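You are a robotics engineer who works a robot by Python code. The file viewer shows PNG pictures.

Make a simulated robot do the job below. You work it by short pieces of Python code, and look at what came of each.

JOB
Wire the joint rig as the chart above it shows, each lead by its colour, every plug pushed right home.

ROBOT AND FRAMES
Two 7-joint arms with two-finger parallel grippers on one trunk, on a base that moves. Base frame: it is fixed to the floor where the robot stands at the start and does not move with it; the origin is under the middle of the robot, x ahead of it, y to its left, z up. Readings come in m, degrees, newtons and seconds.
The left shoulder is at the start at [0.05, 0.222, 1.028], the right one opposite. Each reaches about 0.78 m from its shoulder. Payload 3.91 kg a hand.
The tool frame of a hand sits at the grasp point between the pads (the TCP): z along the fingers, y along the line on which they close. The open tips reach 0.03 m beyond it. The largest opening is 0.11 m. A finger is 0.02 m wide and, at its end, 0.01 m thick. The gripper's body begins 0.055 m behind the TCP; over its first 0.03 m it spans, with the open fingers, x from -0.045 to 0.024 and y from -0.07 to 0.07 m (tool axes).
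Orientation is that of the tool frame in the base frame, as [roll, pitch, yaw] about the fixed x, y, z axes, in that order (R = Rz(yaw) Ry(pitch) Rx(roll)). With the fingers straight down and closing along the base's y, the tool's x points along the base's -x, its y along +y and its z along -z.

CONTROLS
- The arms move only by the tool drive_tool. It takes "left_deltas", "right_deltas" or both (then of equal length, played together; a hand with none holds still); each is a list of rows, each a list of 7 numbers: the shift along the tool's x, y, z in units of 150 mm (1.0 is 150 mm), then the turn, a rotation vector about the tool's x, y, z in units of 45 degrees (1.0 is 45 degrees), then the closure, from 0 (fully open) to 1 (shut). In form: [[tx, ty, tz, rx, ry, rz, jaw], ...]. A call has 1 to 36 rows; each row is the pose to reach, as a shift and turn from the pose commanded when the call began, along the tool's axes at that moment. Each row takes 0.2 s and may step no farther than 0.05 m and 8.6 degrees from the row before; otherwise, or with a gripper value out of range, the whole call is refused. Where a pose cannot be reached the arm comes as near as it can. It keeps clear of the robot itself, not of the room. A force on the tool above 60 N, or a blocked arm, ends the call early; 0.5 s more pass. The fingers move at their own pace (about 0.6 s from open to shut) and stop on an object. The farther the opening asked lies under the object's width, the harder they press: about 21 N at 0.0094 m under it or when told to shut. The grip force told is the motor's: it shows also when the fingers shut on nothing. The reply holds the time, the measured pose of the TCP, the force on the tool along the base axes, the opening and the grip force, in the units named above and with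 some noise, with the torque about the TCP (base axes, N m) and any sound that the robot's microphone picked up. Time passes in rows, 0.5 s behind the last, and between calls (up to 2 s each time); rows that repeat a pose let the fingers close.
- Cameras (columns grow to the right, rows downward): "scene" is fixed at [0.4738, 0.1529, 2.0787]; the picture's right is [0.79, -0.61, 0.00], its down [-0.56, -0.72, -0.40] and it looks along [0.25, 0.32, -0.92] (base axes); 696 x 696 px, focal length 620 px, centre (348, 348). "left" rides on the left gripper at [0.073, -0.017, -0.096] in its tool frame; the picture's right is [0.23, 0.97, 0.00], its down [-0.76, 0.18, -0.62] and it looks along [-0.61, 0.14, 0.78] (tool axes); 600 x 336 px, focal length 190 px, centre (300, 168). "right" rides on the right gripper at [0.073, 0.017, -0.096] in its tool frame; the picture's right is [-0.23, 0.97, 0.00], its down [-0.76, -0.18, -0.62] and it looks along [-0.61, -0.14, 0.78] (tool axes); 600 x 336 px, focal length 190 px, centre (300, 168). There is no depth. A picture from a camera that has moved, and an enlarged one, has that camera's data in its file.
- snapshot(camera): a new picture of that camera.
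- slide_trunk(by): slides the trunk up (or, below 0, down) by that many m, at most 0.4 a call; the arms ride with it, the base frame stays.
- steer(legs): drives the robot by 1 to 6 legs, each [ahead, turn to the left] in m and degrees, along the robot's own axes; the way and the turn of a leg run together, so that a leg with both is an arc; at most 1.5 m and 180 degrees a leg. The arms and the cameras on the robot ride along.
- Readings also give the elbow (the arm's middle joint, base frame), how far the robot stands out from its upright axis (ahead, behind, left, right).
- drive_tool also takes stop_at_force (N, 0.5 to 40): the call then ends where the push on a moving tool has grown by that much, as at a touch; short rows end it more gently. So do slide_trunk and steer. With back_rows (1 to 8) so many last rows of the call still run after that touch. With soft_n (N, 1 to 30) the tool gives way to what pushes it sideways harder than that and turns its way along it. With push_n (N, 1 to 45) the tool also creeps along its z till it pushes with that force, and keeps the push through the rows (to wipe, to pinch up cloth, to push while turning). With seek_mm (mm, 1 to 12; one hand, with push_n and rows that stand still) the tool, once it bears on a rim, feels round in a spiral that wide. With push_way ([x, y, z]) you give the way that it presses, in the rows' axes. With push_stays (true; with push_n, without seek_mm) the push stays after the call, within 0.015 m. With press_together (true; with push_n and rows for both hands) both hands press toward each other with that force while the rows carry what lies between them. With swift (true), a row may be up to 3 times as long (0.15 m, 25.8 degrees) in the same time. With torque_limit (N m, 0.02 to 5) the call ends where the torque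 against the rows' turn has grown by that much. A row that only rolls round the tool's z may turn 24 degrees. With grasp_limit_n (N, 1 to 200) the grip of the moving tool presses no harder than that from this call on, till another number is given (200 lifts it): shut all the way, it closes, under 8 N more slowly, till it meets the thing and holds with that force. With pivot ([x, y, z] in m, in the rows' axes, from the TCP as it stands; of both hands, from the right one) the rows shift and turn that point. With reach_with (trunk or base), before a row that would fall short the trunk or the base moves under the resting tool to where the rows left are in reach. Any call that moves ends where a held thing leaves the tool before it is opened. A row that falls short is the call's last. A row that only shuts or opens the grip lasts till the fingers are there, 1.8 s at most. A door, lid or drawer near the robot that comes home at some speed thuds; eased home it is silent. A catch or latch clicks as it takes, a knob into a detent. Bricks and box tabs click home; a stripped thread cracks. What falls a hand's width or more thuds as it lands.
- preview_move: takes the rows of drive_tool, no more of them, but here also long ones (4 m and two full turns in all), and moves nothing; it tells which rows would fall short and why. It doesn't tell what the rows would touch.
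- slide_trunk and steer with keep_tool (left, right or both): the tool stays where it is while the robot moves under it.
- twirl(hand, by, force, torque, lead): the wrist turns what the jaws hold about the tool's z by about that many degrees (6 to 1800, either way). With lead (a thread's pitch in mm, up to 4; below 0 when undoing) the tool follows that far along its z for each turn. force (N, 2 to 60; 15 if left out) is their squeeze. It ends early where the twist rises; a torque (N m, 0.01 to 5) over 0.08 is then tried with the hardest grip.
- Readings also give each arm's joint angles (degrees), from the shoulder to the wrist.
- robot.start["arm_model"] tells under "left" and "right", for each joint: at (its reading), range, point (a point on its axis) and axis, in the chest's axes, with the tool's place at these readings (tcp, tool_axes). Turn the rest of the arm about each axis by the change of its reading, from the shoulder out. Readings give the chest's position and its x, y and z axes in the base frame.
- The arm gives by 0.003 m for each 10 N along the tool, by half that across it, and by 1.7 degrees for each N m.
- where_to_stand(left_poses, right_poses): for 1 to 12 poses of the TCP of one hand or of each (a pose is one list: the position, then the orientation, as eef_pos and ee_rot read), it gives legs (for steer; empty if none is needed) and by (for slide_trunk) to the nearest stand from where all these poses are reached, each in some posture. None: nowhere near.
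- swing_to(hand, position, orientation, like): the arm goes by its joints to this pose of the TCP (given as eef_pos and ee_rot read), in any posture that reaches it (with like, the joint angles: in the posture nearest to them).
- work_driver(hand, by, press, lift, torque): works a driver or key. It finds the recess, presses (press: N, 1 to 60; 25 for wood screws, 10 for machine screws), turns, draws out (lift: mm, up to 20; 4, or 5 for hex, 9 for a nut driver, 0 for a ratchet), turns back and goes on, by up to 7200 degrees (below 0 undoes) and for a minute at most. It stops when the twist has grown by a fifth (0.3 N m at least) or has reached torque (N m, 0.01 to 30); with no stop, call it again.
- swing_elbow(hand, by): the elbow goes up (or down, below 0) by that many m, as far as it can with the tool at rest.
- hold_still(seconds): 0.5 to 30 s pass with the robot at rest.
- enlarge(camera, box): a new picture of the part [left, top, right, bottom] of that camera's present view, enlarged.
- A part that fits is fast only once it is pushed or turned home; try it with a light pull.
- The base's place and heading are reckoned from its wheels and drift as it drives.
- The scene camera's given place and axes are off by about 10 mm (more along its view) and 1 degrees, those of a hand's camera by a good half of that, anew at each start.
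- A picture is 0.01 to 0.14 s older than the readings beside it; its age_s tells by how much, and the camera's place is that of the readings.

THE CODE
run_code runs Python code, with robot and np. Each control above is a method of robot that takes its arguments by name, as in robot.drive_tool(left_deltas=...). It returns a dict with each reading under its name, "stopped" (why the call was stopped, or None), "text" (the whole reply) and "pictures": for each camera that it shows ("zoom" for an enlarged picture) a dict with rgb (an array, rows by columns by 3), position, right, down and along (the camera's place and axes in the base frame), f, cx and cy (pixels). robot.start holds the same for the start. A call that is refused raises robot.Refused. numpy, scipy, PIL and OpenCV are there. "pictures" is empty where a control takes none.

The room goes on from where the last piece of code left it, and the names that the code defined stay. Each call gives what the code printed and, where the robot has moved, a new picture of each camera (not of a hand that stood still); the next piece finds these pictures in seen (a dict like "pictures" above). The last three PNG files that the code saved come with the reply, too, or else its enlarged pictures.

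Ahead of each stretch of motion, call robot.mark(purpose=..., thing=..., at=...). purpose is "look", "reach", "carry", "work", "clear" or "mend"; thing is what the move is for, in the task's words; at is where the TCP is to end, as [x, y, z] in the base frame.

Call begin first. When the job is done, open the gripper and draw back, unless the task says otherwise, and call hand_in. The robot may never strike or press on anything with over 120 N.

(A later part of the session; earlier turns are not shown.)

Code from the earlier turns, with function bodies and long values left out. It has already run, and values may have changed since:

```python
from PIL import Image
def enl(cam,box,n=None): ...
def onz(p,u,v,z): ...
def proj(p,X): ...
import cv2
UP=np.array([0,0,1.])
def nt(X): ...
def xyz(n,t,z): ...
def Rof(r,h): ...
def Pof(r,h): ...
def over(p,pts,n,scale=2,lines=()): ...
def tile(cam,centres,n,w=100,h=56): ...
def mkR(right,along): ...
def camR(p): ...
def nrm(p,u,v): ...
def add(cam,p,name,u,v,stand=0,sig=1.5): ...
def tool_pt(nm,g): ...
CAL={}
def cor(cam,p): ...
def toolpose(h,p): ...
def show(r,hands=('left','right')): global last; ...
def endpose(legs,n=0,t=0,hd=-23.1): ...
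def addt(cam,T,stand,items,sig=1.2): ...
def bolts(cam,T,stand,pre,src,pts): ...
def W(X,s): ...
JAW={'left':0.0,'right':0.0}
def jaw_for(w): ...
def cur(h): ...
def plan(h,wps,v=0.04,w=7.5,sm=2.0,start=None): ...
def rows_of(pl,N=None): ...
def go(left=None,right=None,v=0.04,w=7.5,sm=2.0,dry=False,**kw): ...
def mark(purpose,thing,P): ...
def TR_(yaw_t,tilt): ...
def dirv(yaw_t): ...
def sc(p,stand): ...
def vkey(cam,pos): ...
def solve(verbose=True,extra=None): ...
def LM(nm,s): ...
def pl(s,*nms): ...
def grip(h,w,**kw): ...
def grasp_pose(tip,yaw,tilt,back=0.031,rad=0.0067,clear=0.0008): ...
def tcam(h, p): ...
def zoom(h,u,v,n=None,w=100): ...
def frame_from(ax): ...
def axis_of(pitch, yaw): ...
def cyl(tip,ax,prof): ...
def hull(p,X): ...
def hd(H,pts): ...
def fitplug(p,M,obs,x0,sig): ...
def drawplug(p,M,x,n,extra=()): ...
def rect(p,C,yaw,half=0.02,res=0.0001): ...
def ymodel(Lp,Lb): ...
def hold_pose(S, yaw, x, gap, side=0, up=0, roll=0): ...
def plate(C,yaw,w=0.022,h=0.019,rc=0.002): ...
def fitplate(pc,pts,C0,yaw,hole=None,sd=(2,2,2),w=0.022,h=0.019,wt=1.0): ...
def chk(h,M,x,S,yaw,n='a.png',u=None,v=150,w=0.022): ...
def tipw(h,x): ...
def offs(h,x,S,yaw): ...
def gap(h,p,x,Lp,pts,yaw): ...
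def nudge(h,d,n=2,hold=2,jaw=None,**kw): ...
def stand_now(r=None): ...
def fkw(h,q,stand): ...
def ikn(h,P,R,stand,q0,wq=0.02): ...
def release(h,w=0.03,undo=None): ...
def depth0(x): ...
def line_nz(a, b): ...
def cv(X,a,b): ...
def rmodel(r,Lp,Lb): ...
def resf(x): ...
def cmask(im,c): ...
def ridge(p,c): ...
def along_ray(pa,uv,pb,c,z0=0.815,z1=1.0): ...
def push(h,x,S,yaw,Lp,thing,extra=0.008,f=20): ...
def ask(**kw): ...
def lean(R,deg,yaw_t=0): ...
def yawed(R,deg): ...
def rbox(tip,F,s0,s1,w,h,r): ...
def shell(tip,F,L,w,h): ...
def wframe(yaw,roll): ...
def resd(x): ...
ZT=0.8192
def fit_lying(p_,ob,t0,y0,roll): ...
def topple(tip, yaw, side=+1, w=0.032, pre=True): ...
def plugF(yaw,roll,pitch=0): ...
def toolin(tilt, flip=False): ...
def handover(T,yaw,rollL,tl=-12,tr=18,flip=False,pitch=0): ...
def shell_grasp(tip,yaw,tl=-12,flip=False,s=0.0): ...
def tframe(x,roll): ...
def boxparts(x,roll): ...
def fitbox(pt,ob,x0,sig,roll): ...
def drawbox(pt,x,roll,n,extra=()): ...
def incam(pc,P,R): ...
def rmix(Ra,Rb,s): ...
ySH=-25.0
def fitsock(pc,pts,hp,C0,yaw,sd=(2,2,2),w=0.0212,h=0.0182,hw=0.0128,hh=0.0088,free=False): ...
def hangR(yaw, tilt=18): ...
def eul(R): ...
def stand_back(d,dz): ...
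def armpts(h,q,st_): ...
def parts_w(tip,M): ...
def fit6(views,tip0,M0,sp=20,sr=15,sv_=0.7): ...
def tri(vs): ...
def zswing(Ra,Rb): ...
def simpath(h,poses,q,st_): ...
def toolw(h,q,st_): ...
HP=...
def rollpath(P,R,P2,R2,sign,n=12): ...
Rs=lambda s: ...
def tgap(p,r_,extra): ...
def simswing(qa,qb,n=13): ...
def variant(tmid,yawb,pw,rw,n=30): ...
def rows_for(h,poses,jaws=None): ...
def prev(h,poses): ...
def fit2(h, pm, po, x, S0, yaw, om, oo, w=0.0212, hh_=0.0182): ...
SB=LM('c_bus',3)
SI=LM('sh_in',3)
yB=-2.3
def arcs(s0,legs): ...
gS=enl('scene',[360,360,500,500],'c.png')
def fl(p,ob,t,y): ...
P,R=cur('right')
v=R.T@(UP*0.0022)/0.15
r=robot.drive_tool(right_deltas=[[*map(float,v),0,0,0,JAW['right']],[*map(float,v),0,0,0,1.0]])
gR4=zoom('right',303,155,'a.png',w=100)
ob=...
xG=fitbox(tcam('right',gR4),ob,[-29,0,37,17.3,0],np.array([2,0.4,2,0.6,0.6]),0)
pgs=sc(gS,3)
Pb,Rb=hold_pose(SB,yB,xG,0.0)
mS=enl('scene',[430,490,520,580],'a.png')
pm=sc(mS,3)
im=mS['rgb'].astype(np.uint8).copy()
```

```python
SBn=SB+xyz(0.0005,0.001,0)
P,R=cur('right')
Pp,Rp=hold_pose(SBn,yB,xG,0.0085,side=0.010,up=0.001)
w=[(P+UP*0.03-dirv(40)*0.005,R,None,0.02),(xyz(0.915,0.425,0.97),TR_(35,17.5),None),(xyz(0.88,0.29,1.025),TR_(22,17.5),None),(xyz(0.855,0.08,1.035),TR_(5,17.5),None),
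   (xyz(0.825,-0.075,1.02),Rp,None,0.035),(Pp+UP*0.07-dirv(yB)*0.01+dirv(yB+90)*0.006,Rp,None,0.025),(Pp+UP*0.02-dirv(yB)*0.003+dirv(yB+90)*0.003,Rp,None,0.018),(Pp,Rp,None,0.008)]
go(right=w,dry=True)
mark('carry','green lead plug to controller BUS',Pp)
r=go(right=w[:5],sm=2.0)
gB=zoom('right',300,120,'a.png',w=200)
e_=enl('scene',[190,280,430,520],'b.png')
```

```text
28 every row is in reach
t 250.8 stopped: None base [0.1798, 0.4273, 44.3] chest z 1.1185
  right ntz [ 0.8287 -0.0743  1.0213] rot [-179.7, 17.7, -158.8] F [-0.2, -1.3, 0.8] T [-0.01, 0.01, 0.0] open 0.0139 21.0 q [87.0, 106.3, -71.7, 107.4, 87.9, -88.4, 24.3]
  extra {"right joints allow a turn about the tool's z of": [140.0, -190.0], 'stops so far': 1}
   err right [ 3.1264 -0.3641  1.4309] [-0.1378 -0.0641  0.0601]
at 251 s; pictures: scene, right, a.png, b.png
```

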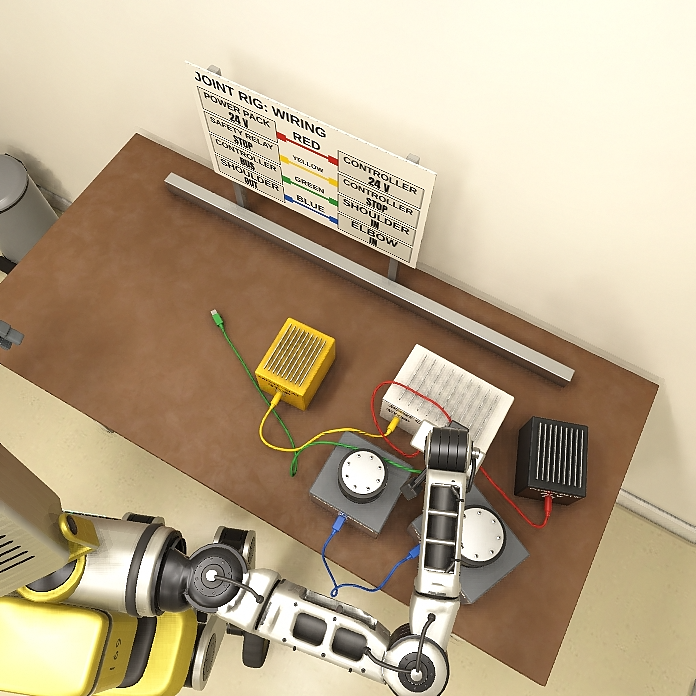

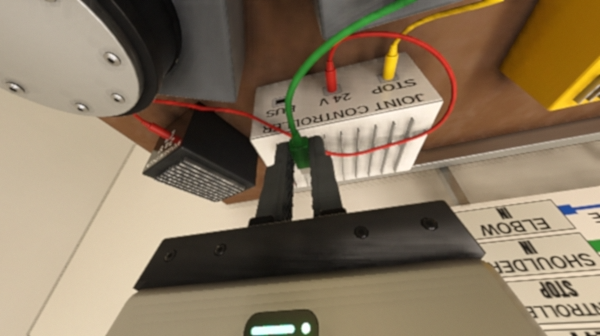

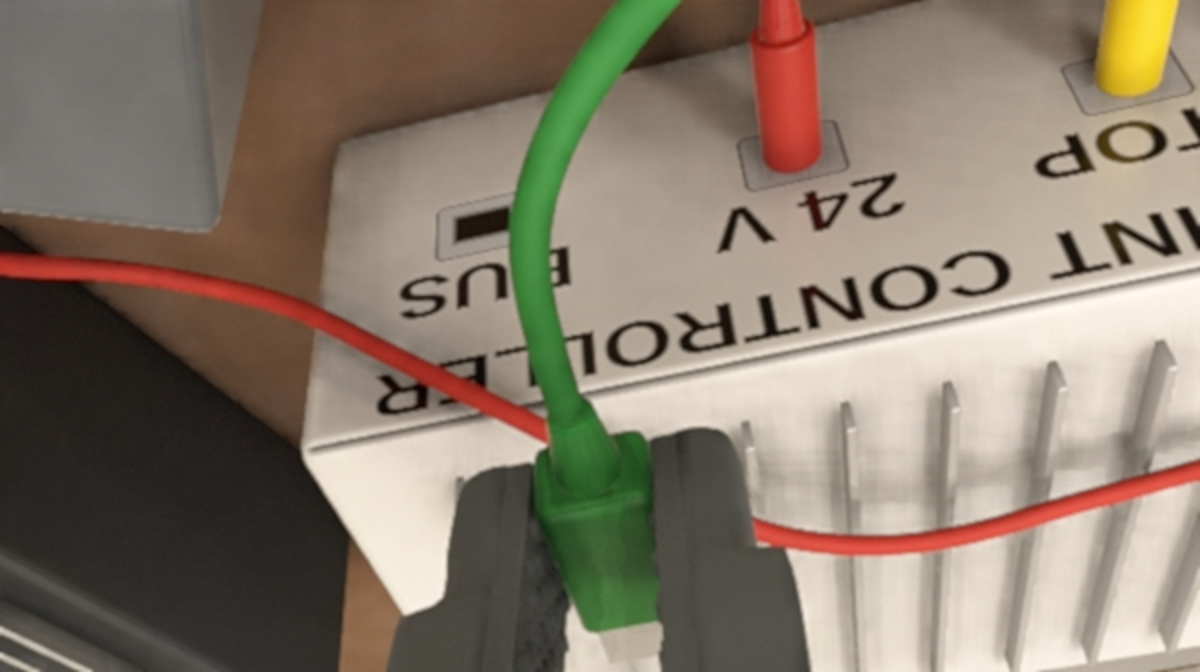

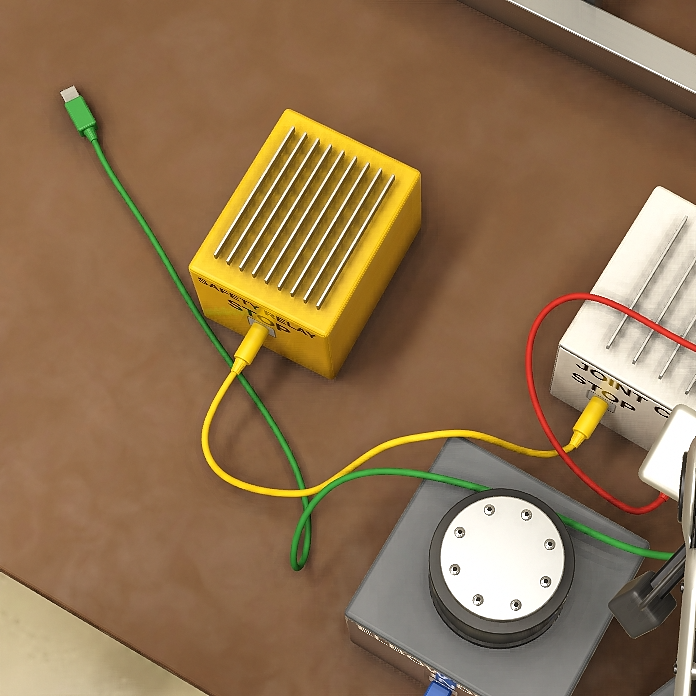

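```python
pc=cor('right',gB)
for z,pts in((ZT+0.002,[(345,142),(548,91),(748,43),(915,1)]),(0.931,[(320,448),(500,409),(800,341),(1195,253)])):
    E=np.array([nt(onz(pc,u/2,v/2,z)) for u,v in pts]);print(np.round(E,4),np.degrees(np.arctan(-np.polyfit(E[:,1],E[:,0],1)[0])))
SB2=fitsock(pc,[(437,215),(436,250),(445,260),(505,250),(445,207),(510,194)],[(454,222),(454,240),(470,240),(505,232),(470,215),(505,207)],SBn,yB,sd=(3,3,0.8),w=0.022,h=0.019);print(nt(SB2))
print(nt(onz(pc,792/2,155/2,0.8695)),nt(LM('c_24',3)) if 'c_24' in CAL['L'] else list(CAL['L']))
```

```text
[[ 0.8751 -0.1431  0.8212]
 [ 0.8769 -0.0894  0.8212]
 [ 0.879  -0.0393  0.8212]
 [ 0.8803  0.0007  0.8212]] -2.103562236449261
[[ 0.8724 -0.1398  0.931 ]
 [ 0.8733 -0.1023  0.931 ]
 [ 0.874  -0.0438  0.931 ]
 [ 0.8752  0.026   0.931 ]] -0.9106541203777445
shift [2.0769 1.0376 0.1296 0.0018 0.0011] sd [0.58 0.33 0.78 0.05 0.05] res [ 0.3  0.5  0.2 -1.5 -0.6  0.4 -0.4 -0.3  0.1  0.2 -0.5 -0.5]
[ 0.8758 -0.1067  0.869 ]
[ 0.8784 -0.0361  0.8695] [ 0.876  -0.0385  0.8689]
at 251 s; pictures: none, as the robot has not moved
```

```python
yB=-2.2;SB2[2]=0.8693
Pp,Rp=hold_pose(SB2,yB,xG,0.0085,side=0.007,up=0.000)
w=[(Pp+UP*0.07-dirv(yB)*0.01+dirv(yB+90)*0.012,Rp,None,0.025),(Pp+UP*0.02-dirv(yB)*0.003+dirv(yB+90)*0.006,Rp,None,0.018),(Pp,Rp,None,0.008)]
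mark('carry','green lead plug to controller BUS',Pp)
r=go(right=w,sm=1.6)
gB2=zoom('right',303,172,'a.png',w=70)
e_=enl('scene',[390,420,510,540],'b.png')
```

```text
t 253.1 stopped: None base [0.1798, 0.4273, 44.3] chest z 1.1193
  right ntz [ 0.8284 -0.0961  0.8959] rot [180.0, 17.5, -158.8] F [-0.7, 1.1, 2.0] T [0.02, 0.04, -0.03] open 0.0139 21.2 q [81.6, 108.4, -92.4, 105.8, 82.9, -62.9, 22.6]
  extra {"right joints allow a turn about the tool's z of": [150.0, -190.0], 'stops so far': 1}
   err right [-0.8425  1.9203  0.6191] [-0.0459 -0.0214  0.0568]
at 253 s; pictures: scene, right, a.png, b.png
```

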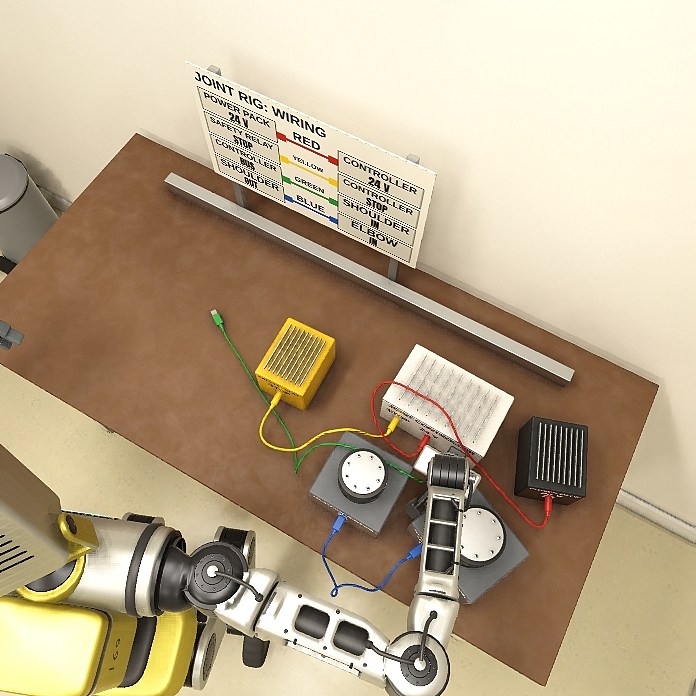

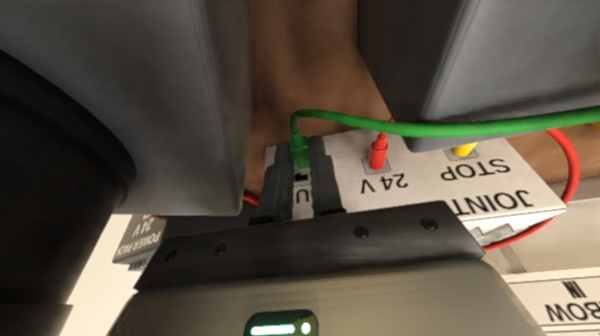

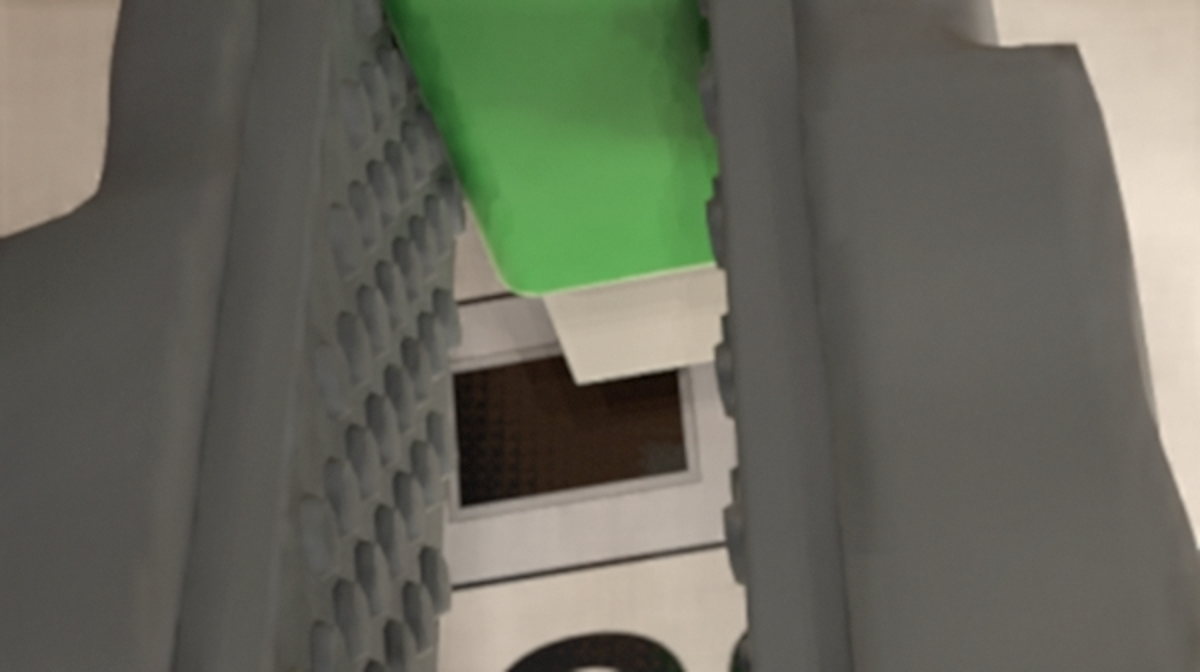

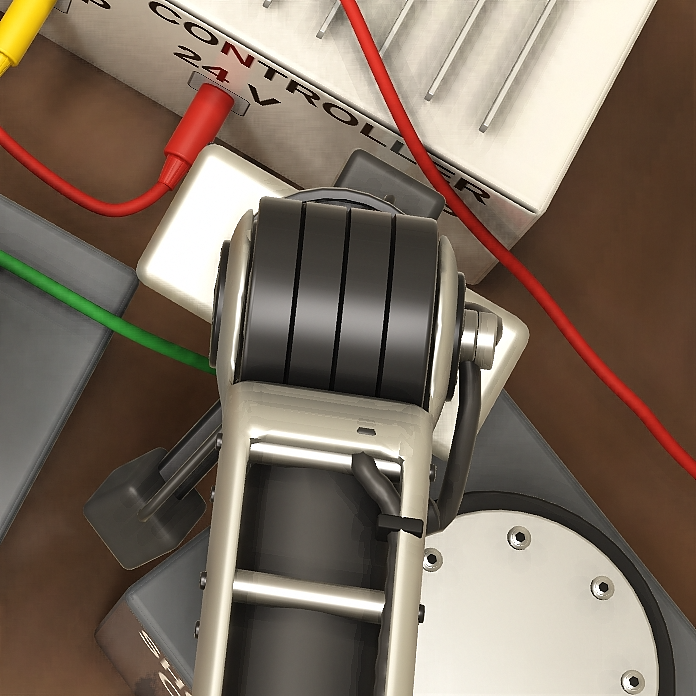

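```python
pc=cor('right',gB2)
SB3=fitsock(pc,[(460,303),(508,294),(458,587),(590,567),(720,546)],[(454,390),(461,495),(475,505),(675,473),(687,455),(680,380),(470,372),(560,355)],SB2,yB,sd=(1.5,2,1.0),w=0.0217,h=0.0187)
ob={'body':np.array([(385,15),(445,155),(500,275),(530,295),(620,280),(712,263)])/2,'shell':np.array([(545,302),(577,384),(650,372),(712,362)])/2}
xG2=fitbox(tcam('right',gB2),ob,xG,np.array([.5,0.3,.5,.5,0.3]),0)
offs('right',xG2,SB3,yB)
P,R=toolpose('right',gB2)
drawbox(tcam('right',gB2),xG2,0,'a.png',extra=[(plate(SB3,yB,0.0217,0.0187)-P)@R,(plate(SB3,yB,0.0128,0.0088,0.0001)-P)@R])
```

```text
shift [-1.7599  0.818   1.3132  0.0274  0.0106] sd [0.64 0.12 0.4  0.05 0.05] res [ 0.4  0.1  0.1 -0.7 -0.8 -0.9 -0.4  0.4 -0.2 -0.4 -0.8 -0.4 -1.1]
fit [-29.3647  -0.2809  37.1713  17.2256  -0.0569] sd [0.31 0.1  0.38 0.33 0.18] res [-0.7 -0.3  1.6  0.6  0.   0.3  0.  -0.5 -0.3 -0.7]
tip-socket (along,side,up) mm [-7.6674  8.0944 -0.6292] axis yaw,pitch 0.26330877702273686 0.29722250915001625
at 253 s; pictures: a.png
```

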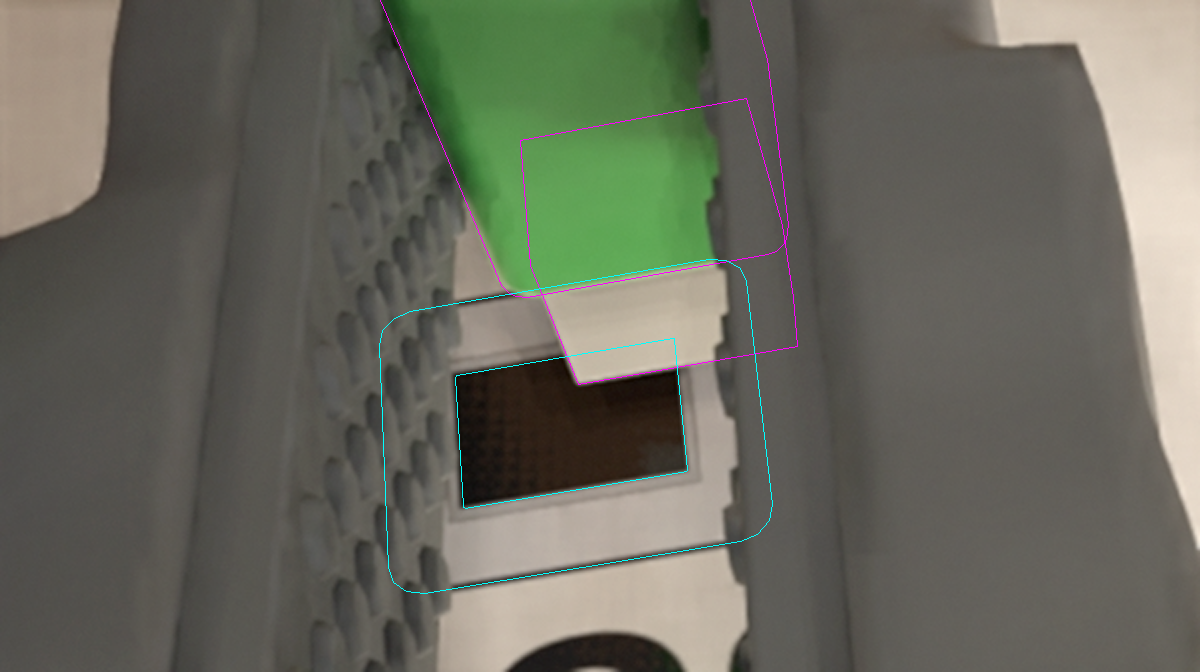

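```python
SB4=SB3+dirv(yB)*0.0007-UP*0.00045-dirv(yB+90)*0.0001
o=offs('right',xG2,SB4,yB);P,R=cur('right')
P0_=P-dirv(yB+90)*o[1]/1000-UP*o[2]/1000-dirv(yB)*o[0]/1000
Pe=P0_+dirv(yB)*(0.013+0.0075)
mark('work','green lead plug into controller BUS',P0_+dirv(yB)*0.013)
r=go(right=[(P0_-dirv(yB)*0.005,R,None,0.003),(P0_-dirv(yB)*0.001,R,None,0.002),(Pe,R,None,0.0025)],sm=1,stop_at_force=18);print('F',nt(r['right_wrist_force']));offs('right',xG2,SB4,yB)
gB3=zoom('right',305,166,'a.png',w=70)
```

```text
tip-socket (along,side,up) mm [-8.3674  8.1944 -0.1792] axis yaw,pitch 0.26330877702273686 0.29722250915001625
t 256.3 stopped: None base [0.1798, 0.4273, 44.3] chest z 1.1213
  right ntz [ 0.8502 -0.1048  0.8971] rot [180.0, 16.6, -158.8] F [-15.9, -3.7, 1.3] T [-0.06, 0.3, 0.03] open 0.0139 20.6 q [84.3, 104.0, -94.0, 98.5, 84.5, -64.7, 19.3]
  extra {"right joints allow a turn about the tool's z of": [150.0, -190.0], 'heard': 'snap', 'stops so far': 1}
   err right [-5.6505 -0.3368 -0.5018] [-0.3771  0.9429  0.0469]
F [-16.0768   2.8348   1.3   ]
tip-socket (along,side,up) mm [14.389  -0.529  -1.1922] axis yaw,pitch 0.31017493625908005 -0.7182818772697578
at 256 s; pictures: scene, right, a.png
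```

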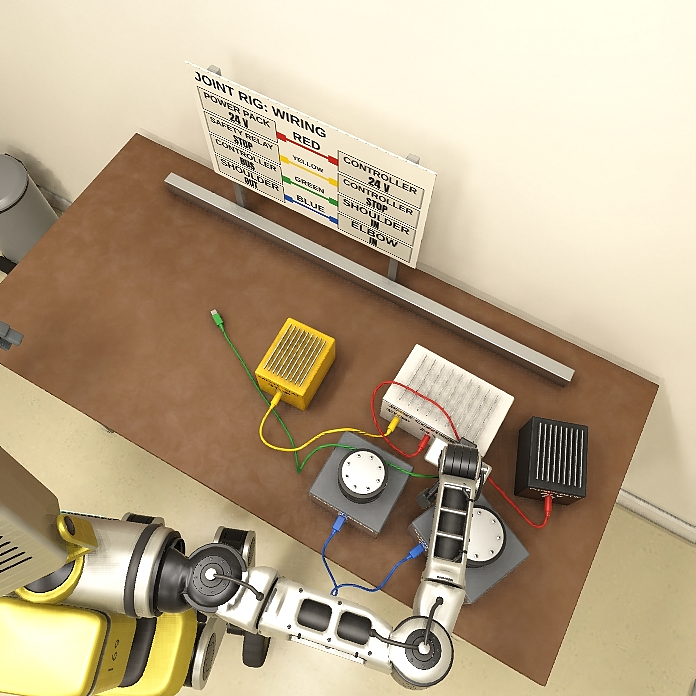

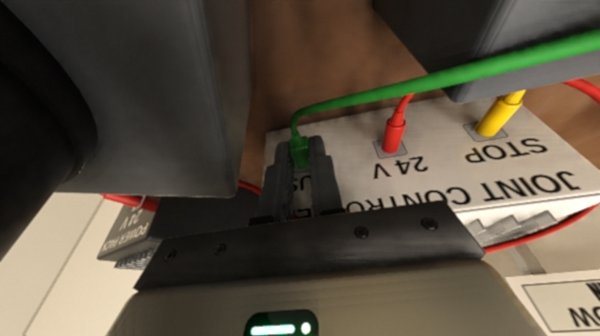

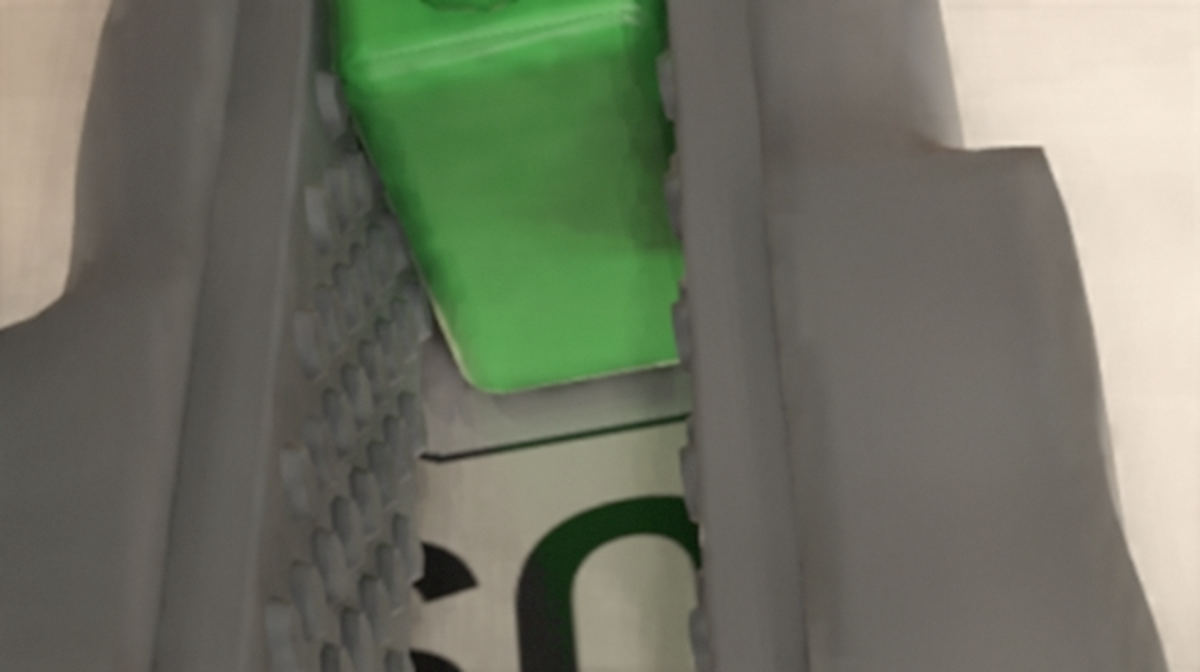

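```python
P,R=cur('right');mark('work','green lead plug in controller BUS (light pull)',P)
r=nudge('right',-dirv(yB)*0.0082,n=3,hold=2);print(nt(r['right_mean force']))
g4=enl('scene',[192,292,242,342],'a.png')
gB4=zoom('right',305,166,'b.png',w=70)
```

```text
t 257.5 stopped: None base [0.1799, 0.4273, 44.3] chest z 1.1217
  right ntz [ 0.8496 -0.1047  0.8966] rot [179.8, 17.6, -159.0] F [2.9, -0.5, -0.1] T [-0.01, -0.04, -0.08] open 0.0139 20.6 q [84.2, 105.0, -94.0, 99.8, 84.0, -63.4, 19.8]
  extra {'left_mean force': [-0.2, -0.07, 0.08], 'right_mean force': [2.04, -0.06, -0.67], "right joints allow a turn about the tool's z of": [150.0, -190.0], 'stops so far': 1}
[ 1.8529 -0.8556 -0.67  ]
at 258 s; pictures: scene, a.png, b.png
```

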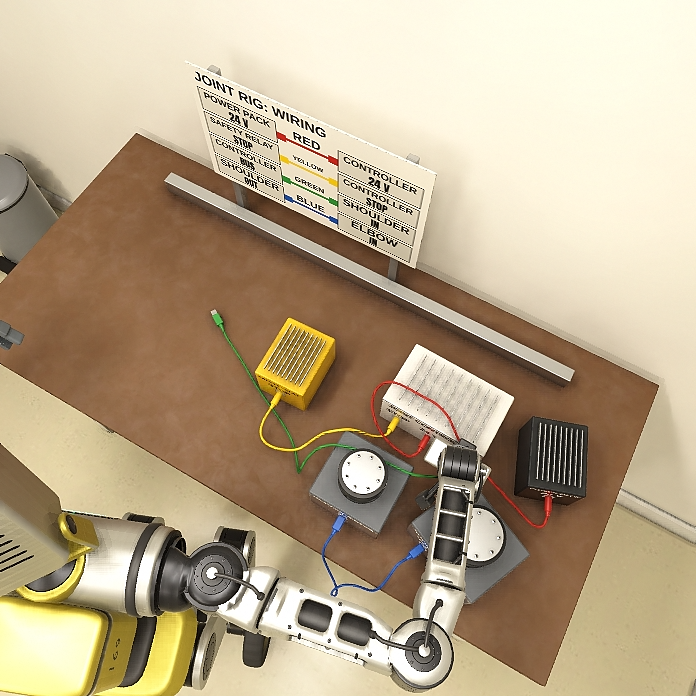

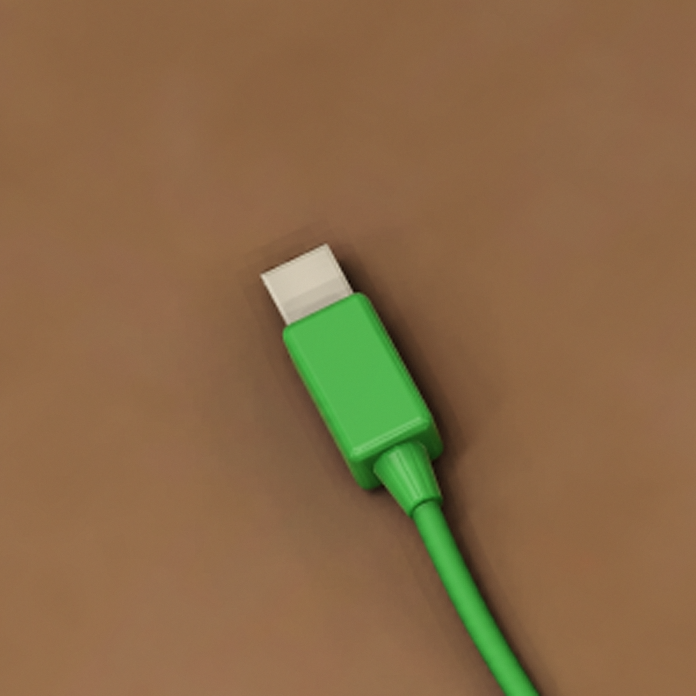

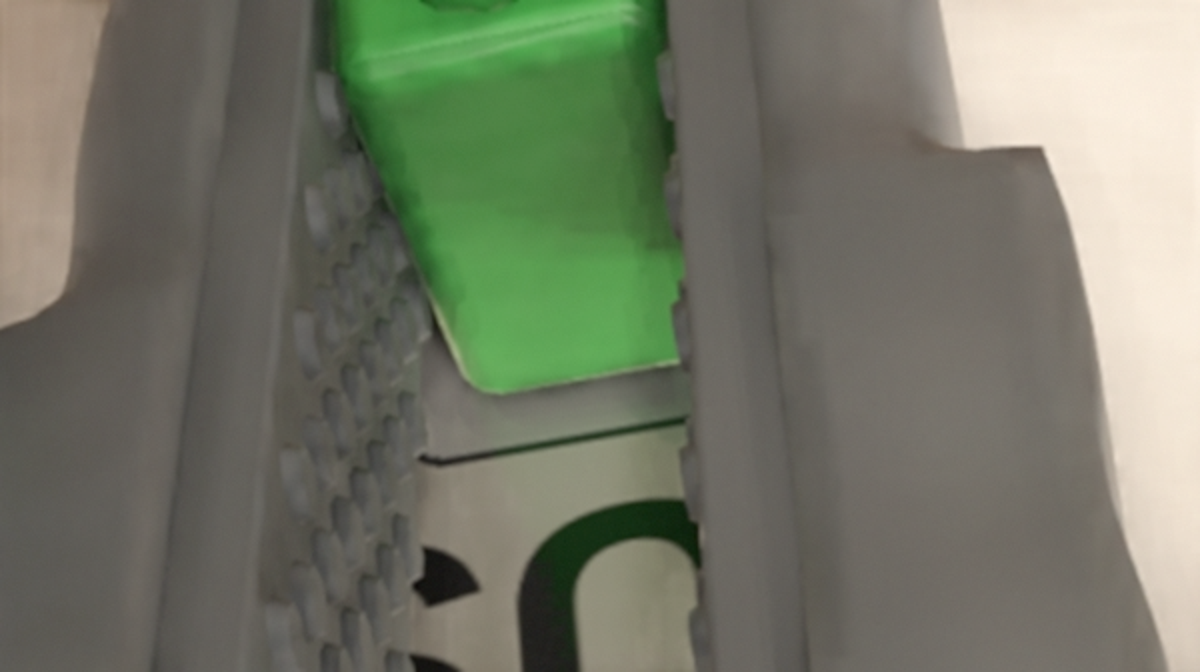

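```python
pg=sc(g4,3)
o2={'body':np.array([(282,335),(320,415),(356,482),(368,490),(436,461),(443,447),(408,372),(372,302),(360,293),(288,325)]),'shell':np.array([(260,274),(328,243),(348,282),(282,315)])}
tG2n,yG2n=fit_lying(pg,o2,onz(pg,294,260,ZT+0.008),58,0)
tG2n=tG2n+xyz(0.0015,0.001,0);tG2n[2]=ZT+0.0065
Pg,Rg,dg=grasp_pose(tG2n,yG2n,17,back=0.031,rad=0.0065);Ppre=Pg-Rg[:,2]*0.04
P,R=cur('right')
w1=[(P+UP*0.05-dirv(yB)*0.012,R,None,0.025),(xyz(0.835,-0.085,1.03),R,None,0.04)]
w2=[(xyz(0.845,0.10,1.045),TR_(15,17),None),(xyz(0.865,0.32,1.025),TR_(42,17),None),(Pg-Rg[:,2]*0.11,Rg,None),(Ppre,Rg,None,0.025)]
go(right=w1+w2+[(Pg,Rg,None)],dry=True,v=0.045)
mark('clear','green lead plug in controller BUS',w1[-1][0])
release('right',0.032,dirv(yB)*0.001)
mark('reach','green lead plug',Pg)
r=go(right=w1+w2,v=0.045)
gR5=zoom('right',303,140,'a.png',w=110)
```

```text
tip [0.9118 0.5096 0.8256] yaw 58.13159718114634 [-0.1 -0.7 -0.8  0.3  1.9 -0.6  0.1 -0.4 -1.   1.1  0.4 -0.1  1.   1.4  2.1]
23 every row is in reach
t 263.0 stopped: None base [0.1798, 0.4273, 44.3] chest z 1.1206
  right ntz [0.8868 0.4671 0.8913] rot [-179.9, 16.9, -98.8] F [-0.1, -0.6, 0.4] T [-0.04, -0.01, 0.03] open 0.0319 0.0 q [80.2, 21.0, -83.4, 73.7, 75.7, -74.1, 16.0]
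  extra {"right joints allow a turn about the tool's z of": [160.0, -180.0], 'stops so far': 1}
   err right [-0.8904 -0.005   0.6916] [-0.1682 -0.0868 -0.0455]
at 263 s; pictures: scene, right, a.png
```

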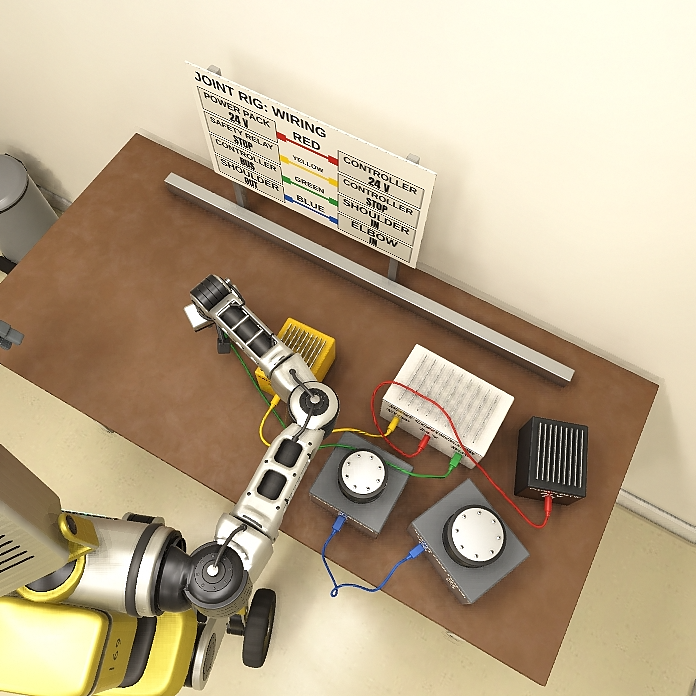

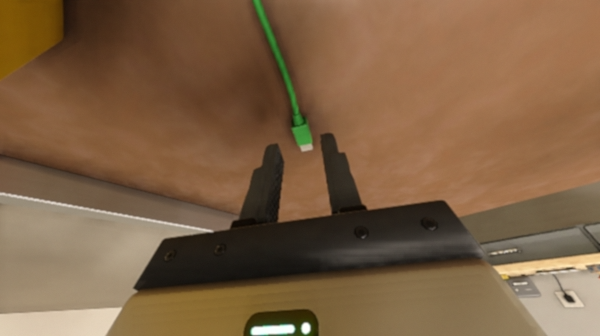

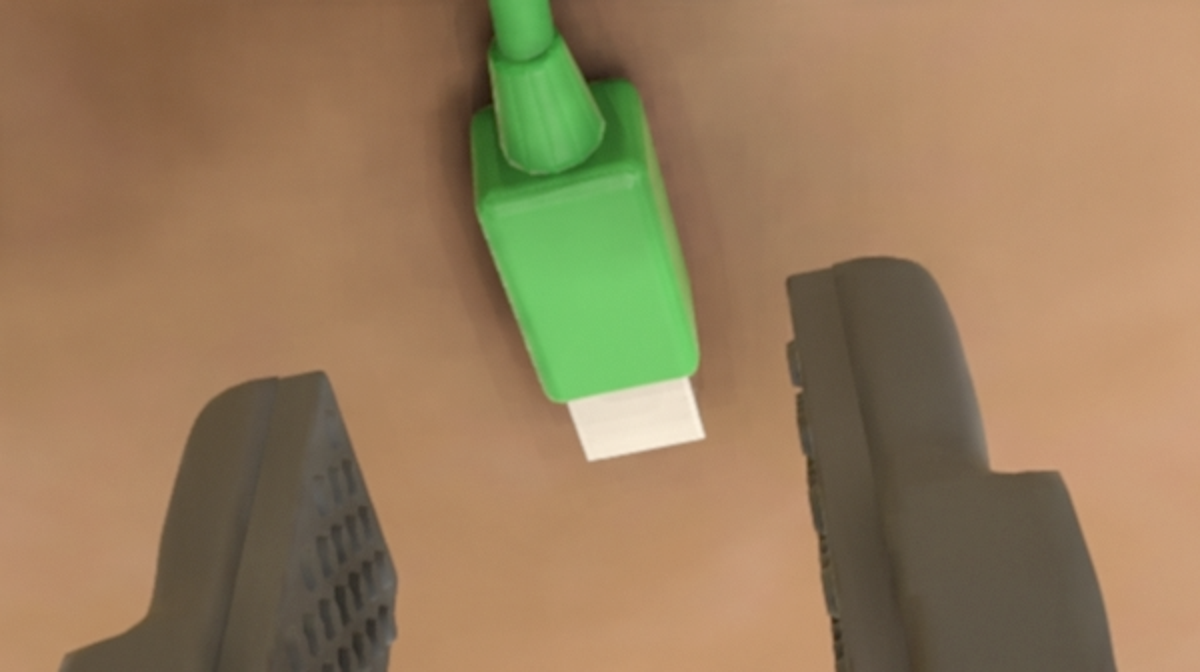

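```python
ob={'body':np.array([(471,127),(476,207),(512,305),(545,395),(562,403),(627,390),(690,377),(699,360),(690,280),(642,100),(625,80),(481,108)])/2,'shell':np.array([(570,408),(589,462),(648,450),(706,437),(692,385)])/2}
xq=fitbox(tcam('right',gR5),ob,[-29.6,0,76,17,0],np.array([3,3,3,0.7,2.]),0);print('depth',depth0(xq))
P,R=cur('right');gp=xq[:3]-axis_of(17.5,0)*30.5
Pg=P+R@(gp-np.array([0,0,28.4]))/1000;print(nt(Pg))
mark('reach','green lead plug',Pg)
r=go(right=[(Pg-R[:,2]*0.008,R,None,0.02),(Pg,R,None,0.006)],sm=1.3)
assert r['right_wrist_force'][2]<3.5
r=grip('right',0.0)
gR6=zoom('right',303,155,'a.png',w=100)
```

```text
fit [-31.5239  -0.4071  78.8546  17.932    0.3397] sd [0.49 0.13 0.74 0.53 0.26] res [-0.7 -0.6 -0.3 -0.3  0.3  0.3  0.2 -0.8 -1.8 -1.2  1.6 -0.   0.6  0.2  0.4 -0.9  2.6]
depth 68.65321779692422
[0.8937 0.4795 0.8518]
t 264.2 stopped: None base [0.1798, 0.4273, 44.3] chest z 1.1206
  right ntz [0.8956 0.4798 0.8532] rot [-179.9, 17.0, -98.8] F [0.8, -0.5, 1.6] T [-0.01, 0.01, 0.0] open 0.0318 0.2 q [76.6, 17.3, -84.2, 67.0, 73.6, -70.1, 13.3]
  extra {"right joints allow a turn about the tool's z of": [160.0, -180.0], 'stops so far': 1}
   err right [-0.4923 -0.4609 -0.6178] [ 0.1056 -0.0098  0.0103]
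t 264.8 stopped: None base [0.1798, 0.4273, 44.3] chest z 1.1206
  right ntz [0.8948 0.4796 0.852 ] rot [180.0, 16.5, -99.0] F [1.6, -0.9, 2.6] T [-0.04, -0.09, -0.06] open 0.0143 21.1 q [76.6, 17.1, -84.1, 66.5, 73.9, -70.4, 13.0]
  extra {'left_mean force': [-0.06, 0.03, -0.03], 'right_mean force': [1.38, -0.29, 2.47], "right joints allow a turn about the tool's z of": [160.0, -180.0], 'stops so far': 1}
at 265 s; pictures: scene, right, a.png
```

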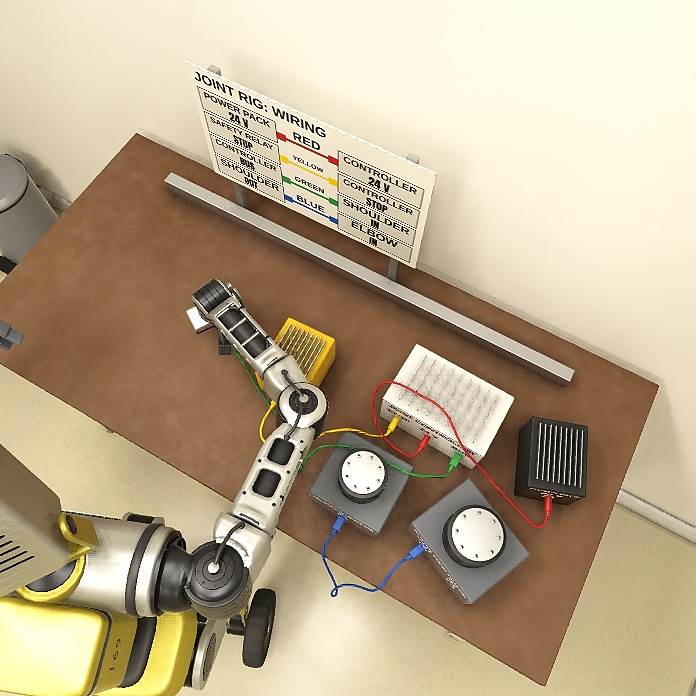

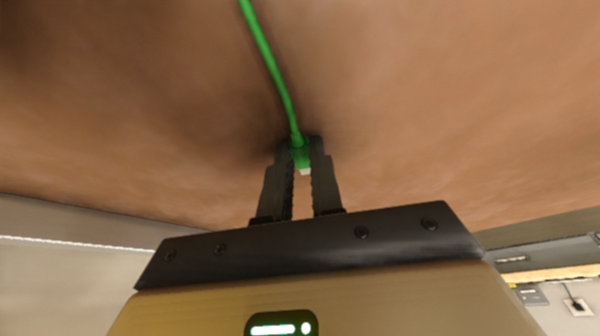

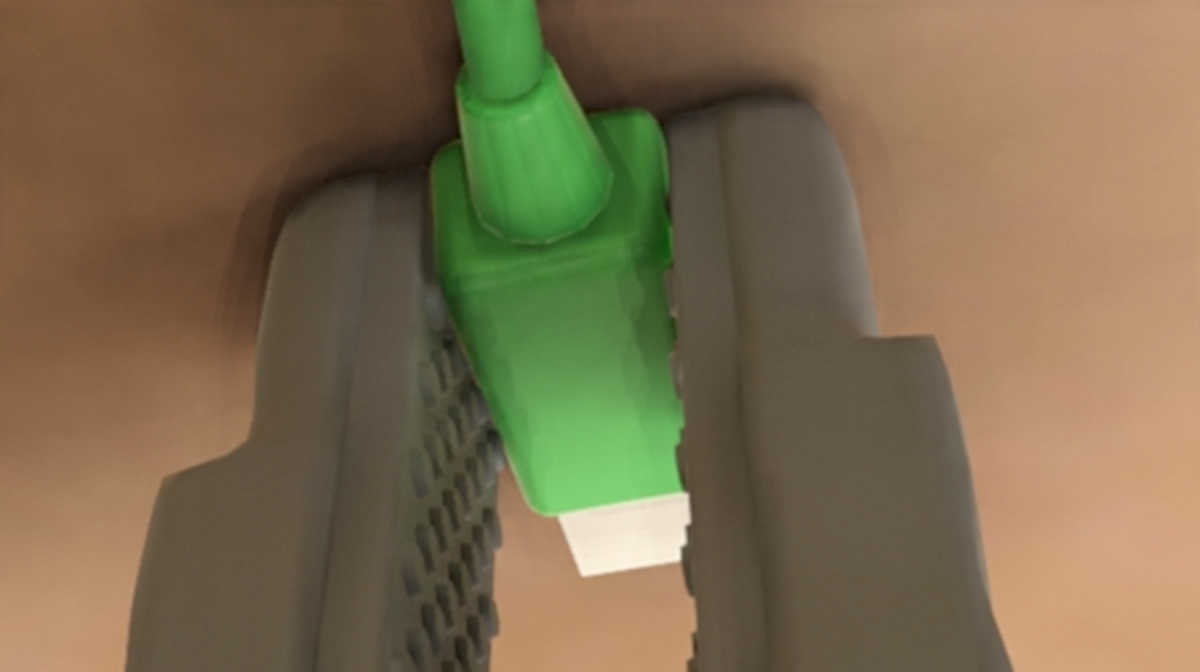

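```python
P,R=cur('right')
w=[(P+UP*0.025-dirv(58)*0.004,R,None,0.02),(xyz(0.77,0.50,0.885),TR_(66,17),None),(xyz(0.66,0.48,0.90),TR_(68,17),None),(xyz(0.625,0.44,0.925),TR_(64,17),None)]
t_=robot.preview_move(right_deltas=rows_of(plan('right',w)))['text'];print(t_)
st2=(0.333,0.322,-29,1.12)
q=last['right_joint angles'];sn=stand_now()
for p,r_,*_ in w:
    q,e=ikn('right',p,r_,sn,q);print(np.round(q),round(e,1),np.round(armpts('right',q,sn)[3],2))
for p,r_ in [(xyz(0.595,0.08,0.955),TR_(3,17)),(xyz(0.585,-0.05,0.955),TR_(-12,17)),hold_pose(SI,ySH,xG,0.03,up=0.02),hold_pose(SI,ySH,xG,-0.02)]:
    q,e=ikn('right',p,r_,st2,q);print(np.round(q),round(e,1),np.round(armpts('right',q,st2)[3],2))
if t_.startswith('every'):
    mark('carry','green lead plug to shoulder IN',w[-1][0])
    r=go(right=w,v=0.035)
    e_=enl('scene',[190,340,410,560],'a.png')
```

```text
every row is in reach
[ 79.  19. -83.  70.  75. -73.  14.] 0.0 [0.75 0.16 1.07]
[ 78.  19. -85.  93.  71. -77.  30.] 0.0 [0.75 0.16 1.06]
[ 78.  19. -86. 115.  67. -84.  49.] 0.0 [0.75 0.16 1.06]
[ 80.  22. -84. 128.  69. -89.  61.] 0.0 [0.75 0.15 1.07]
[ 82.  40. -78. 133.  75. -91.  59.] 0.0 [ 0.39 -0.17  1.09]
[ 81.  60. -76. 127.  77. -86.  48.] 0.0 [ 0.29 -0.19  1.1 ]
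[ 76.  68. -78. 112.  74. -78.  40.] 0.0 [ 0.25 -0.19  1.09]
[ 75.  60. -79.  99.  72. -75.  35.] 0.0 [ 0.29 -0.19  1.08]
t 267.6 stopped: None base [0.1798, 0.4273, 44.3] chest z 1.1234
  right ntz [0.6253 0.4384 0.9231] rot [179.9, 17.3, -92.8] F [0.4, 0.4, -0.4] T [-0.03, -0.04, -0.02] open 0.0143 21.1 q [80.2, 22.1, -85.6, 128.1, 67.9, -87.9, 61.9]
  extra {"right joints allow a turn about the tool's z of": [120.0, -240.0], 'stops so far': 1}
   err right [-0.8363 -0.6595 -0.9811] [0.3968 0.0878 0.1459]
at 268 s; pictures: scene, right, a.png
```

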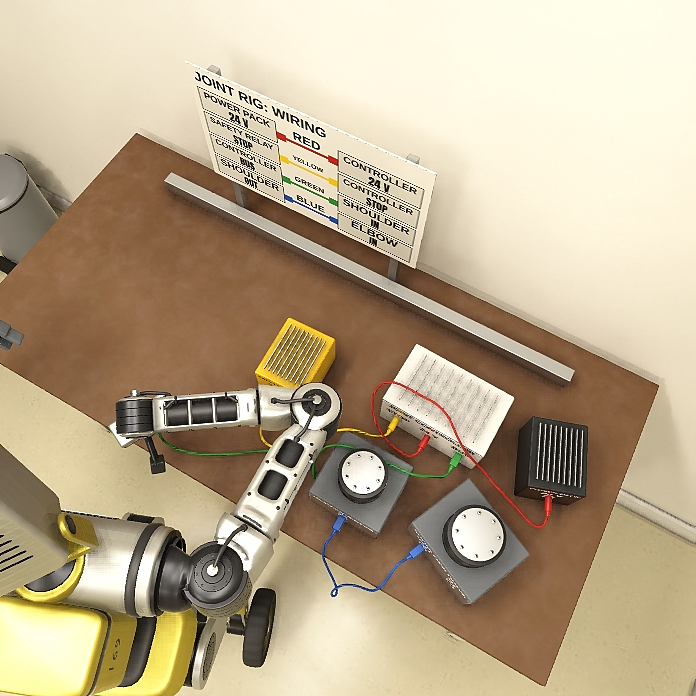

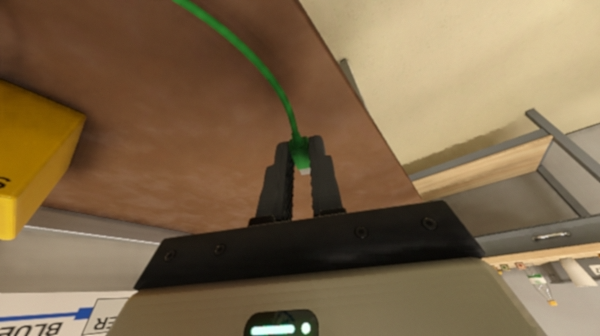

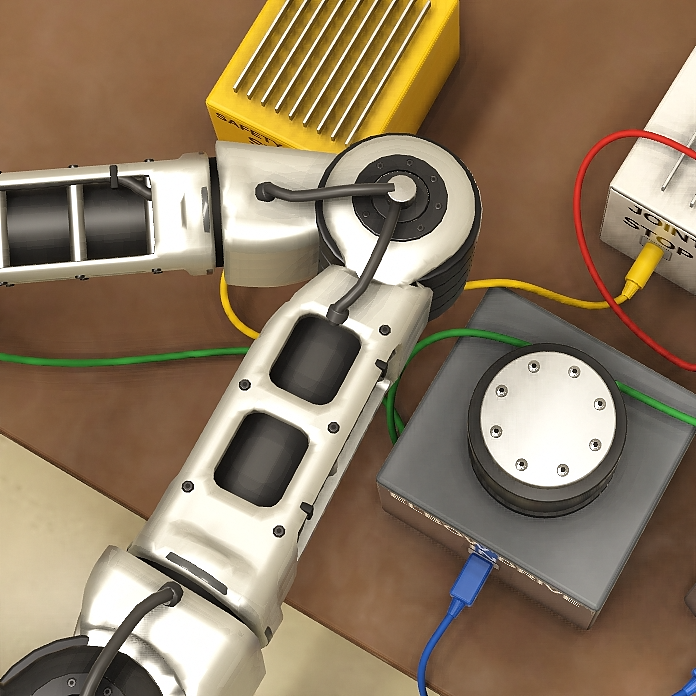

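```python
pL=robot.snapshot(camera='left')['pictures']['left'];Image.fromarray(pL['rgb'].astype(np.uint8)).resize((1200,672),Image.BICUBIC).save('a.png')
z_=zoom('left',205,35,'b.png',w=120)
```

```text
at 268 s; pictures: a.png, b.png
```

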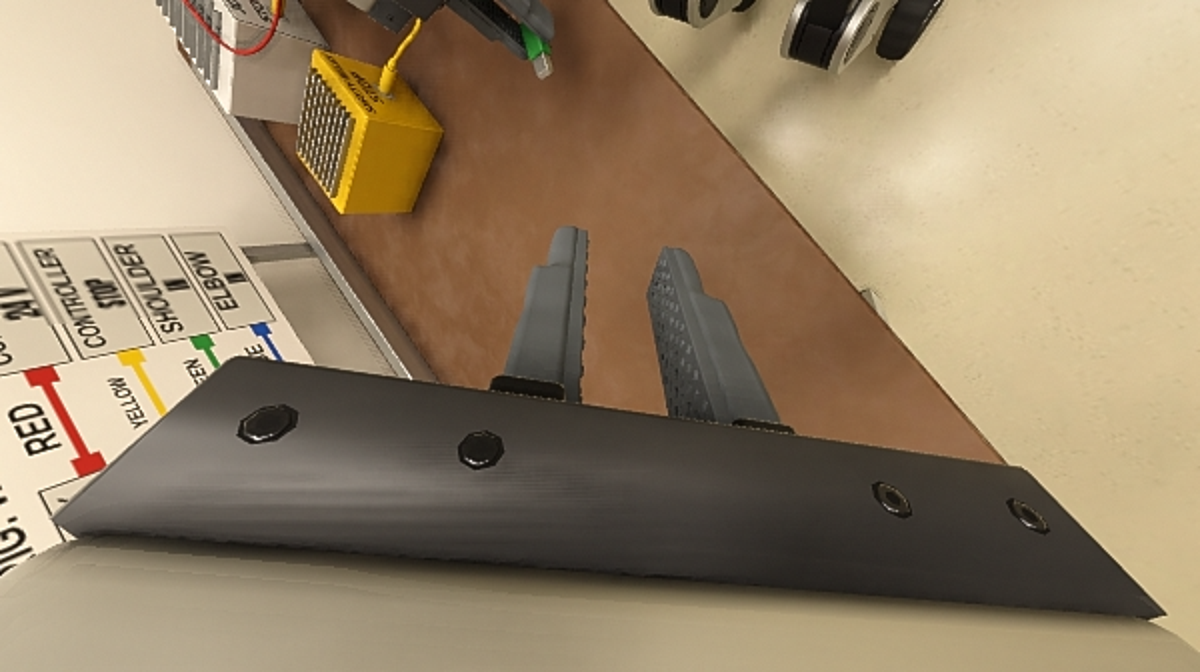

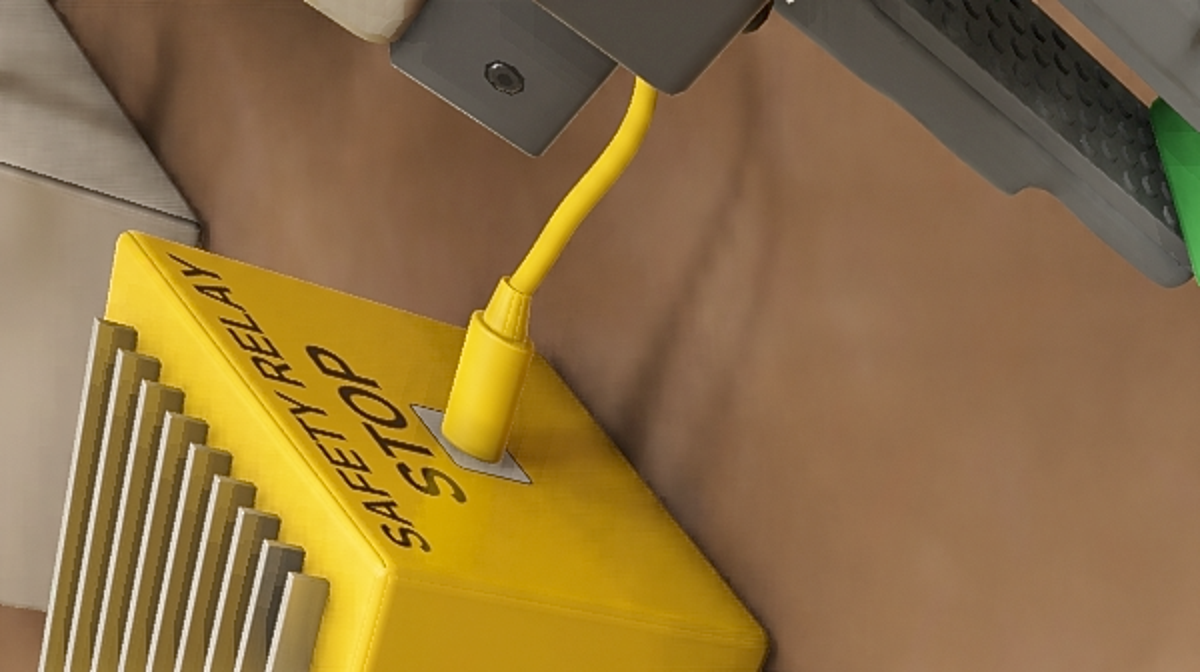

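```python
mark('carry','green lead plug to shoulder IN',xyz(0.61,0.172,0.923))
r=robot.steer(legs=[[0,-50]]);show(r);print(stand_now())
e_=enl('scene',[230,390,450,610],'a.png')
```

```text
t 270.3 stopped: None base [0.1805, 0.4259, -5.4] chest z 1.1234
  left ntz [0.7906 0.3506 1.0905] rot [-144.5, -10.0, 177.9] F [0.1, 0.8, -0.3] T [0.01, 0.02, 0.01] open 0.024 0.0 q [119.0, 68.8, -103.0, 102.0, 136.5, -86.3, 42.1]
  right ntz [0.6146 0.1757 0.9234] rot [179.9, 17.4, -142.4] F [1.0, -0.1, -0.1] T [0.0, 0.01, 0.02] open 0.0142 21.1 q [80.2, 22.1, -85.6, 127.9, 68.0, -87.8, 61.7]
  extra {'stops so far': 1}
(np.float64(0.3331241582280305), np.float64(0.32093512616238523), -28.5, 1.1234)
at 270 s; pictures: scene, right, left, a.png
```

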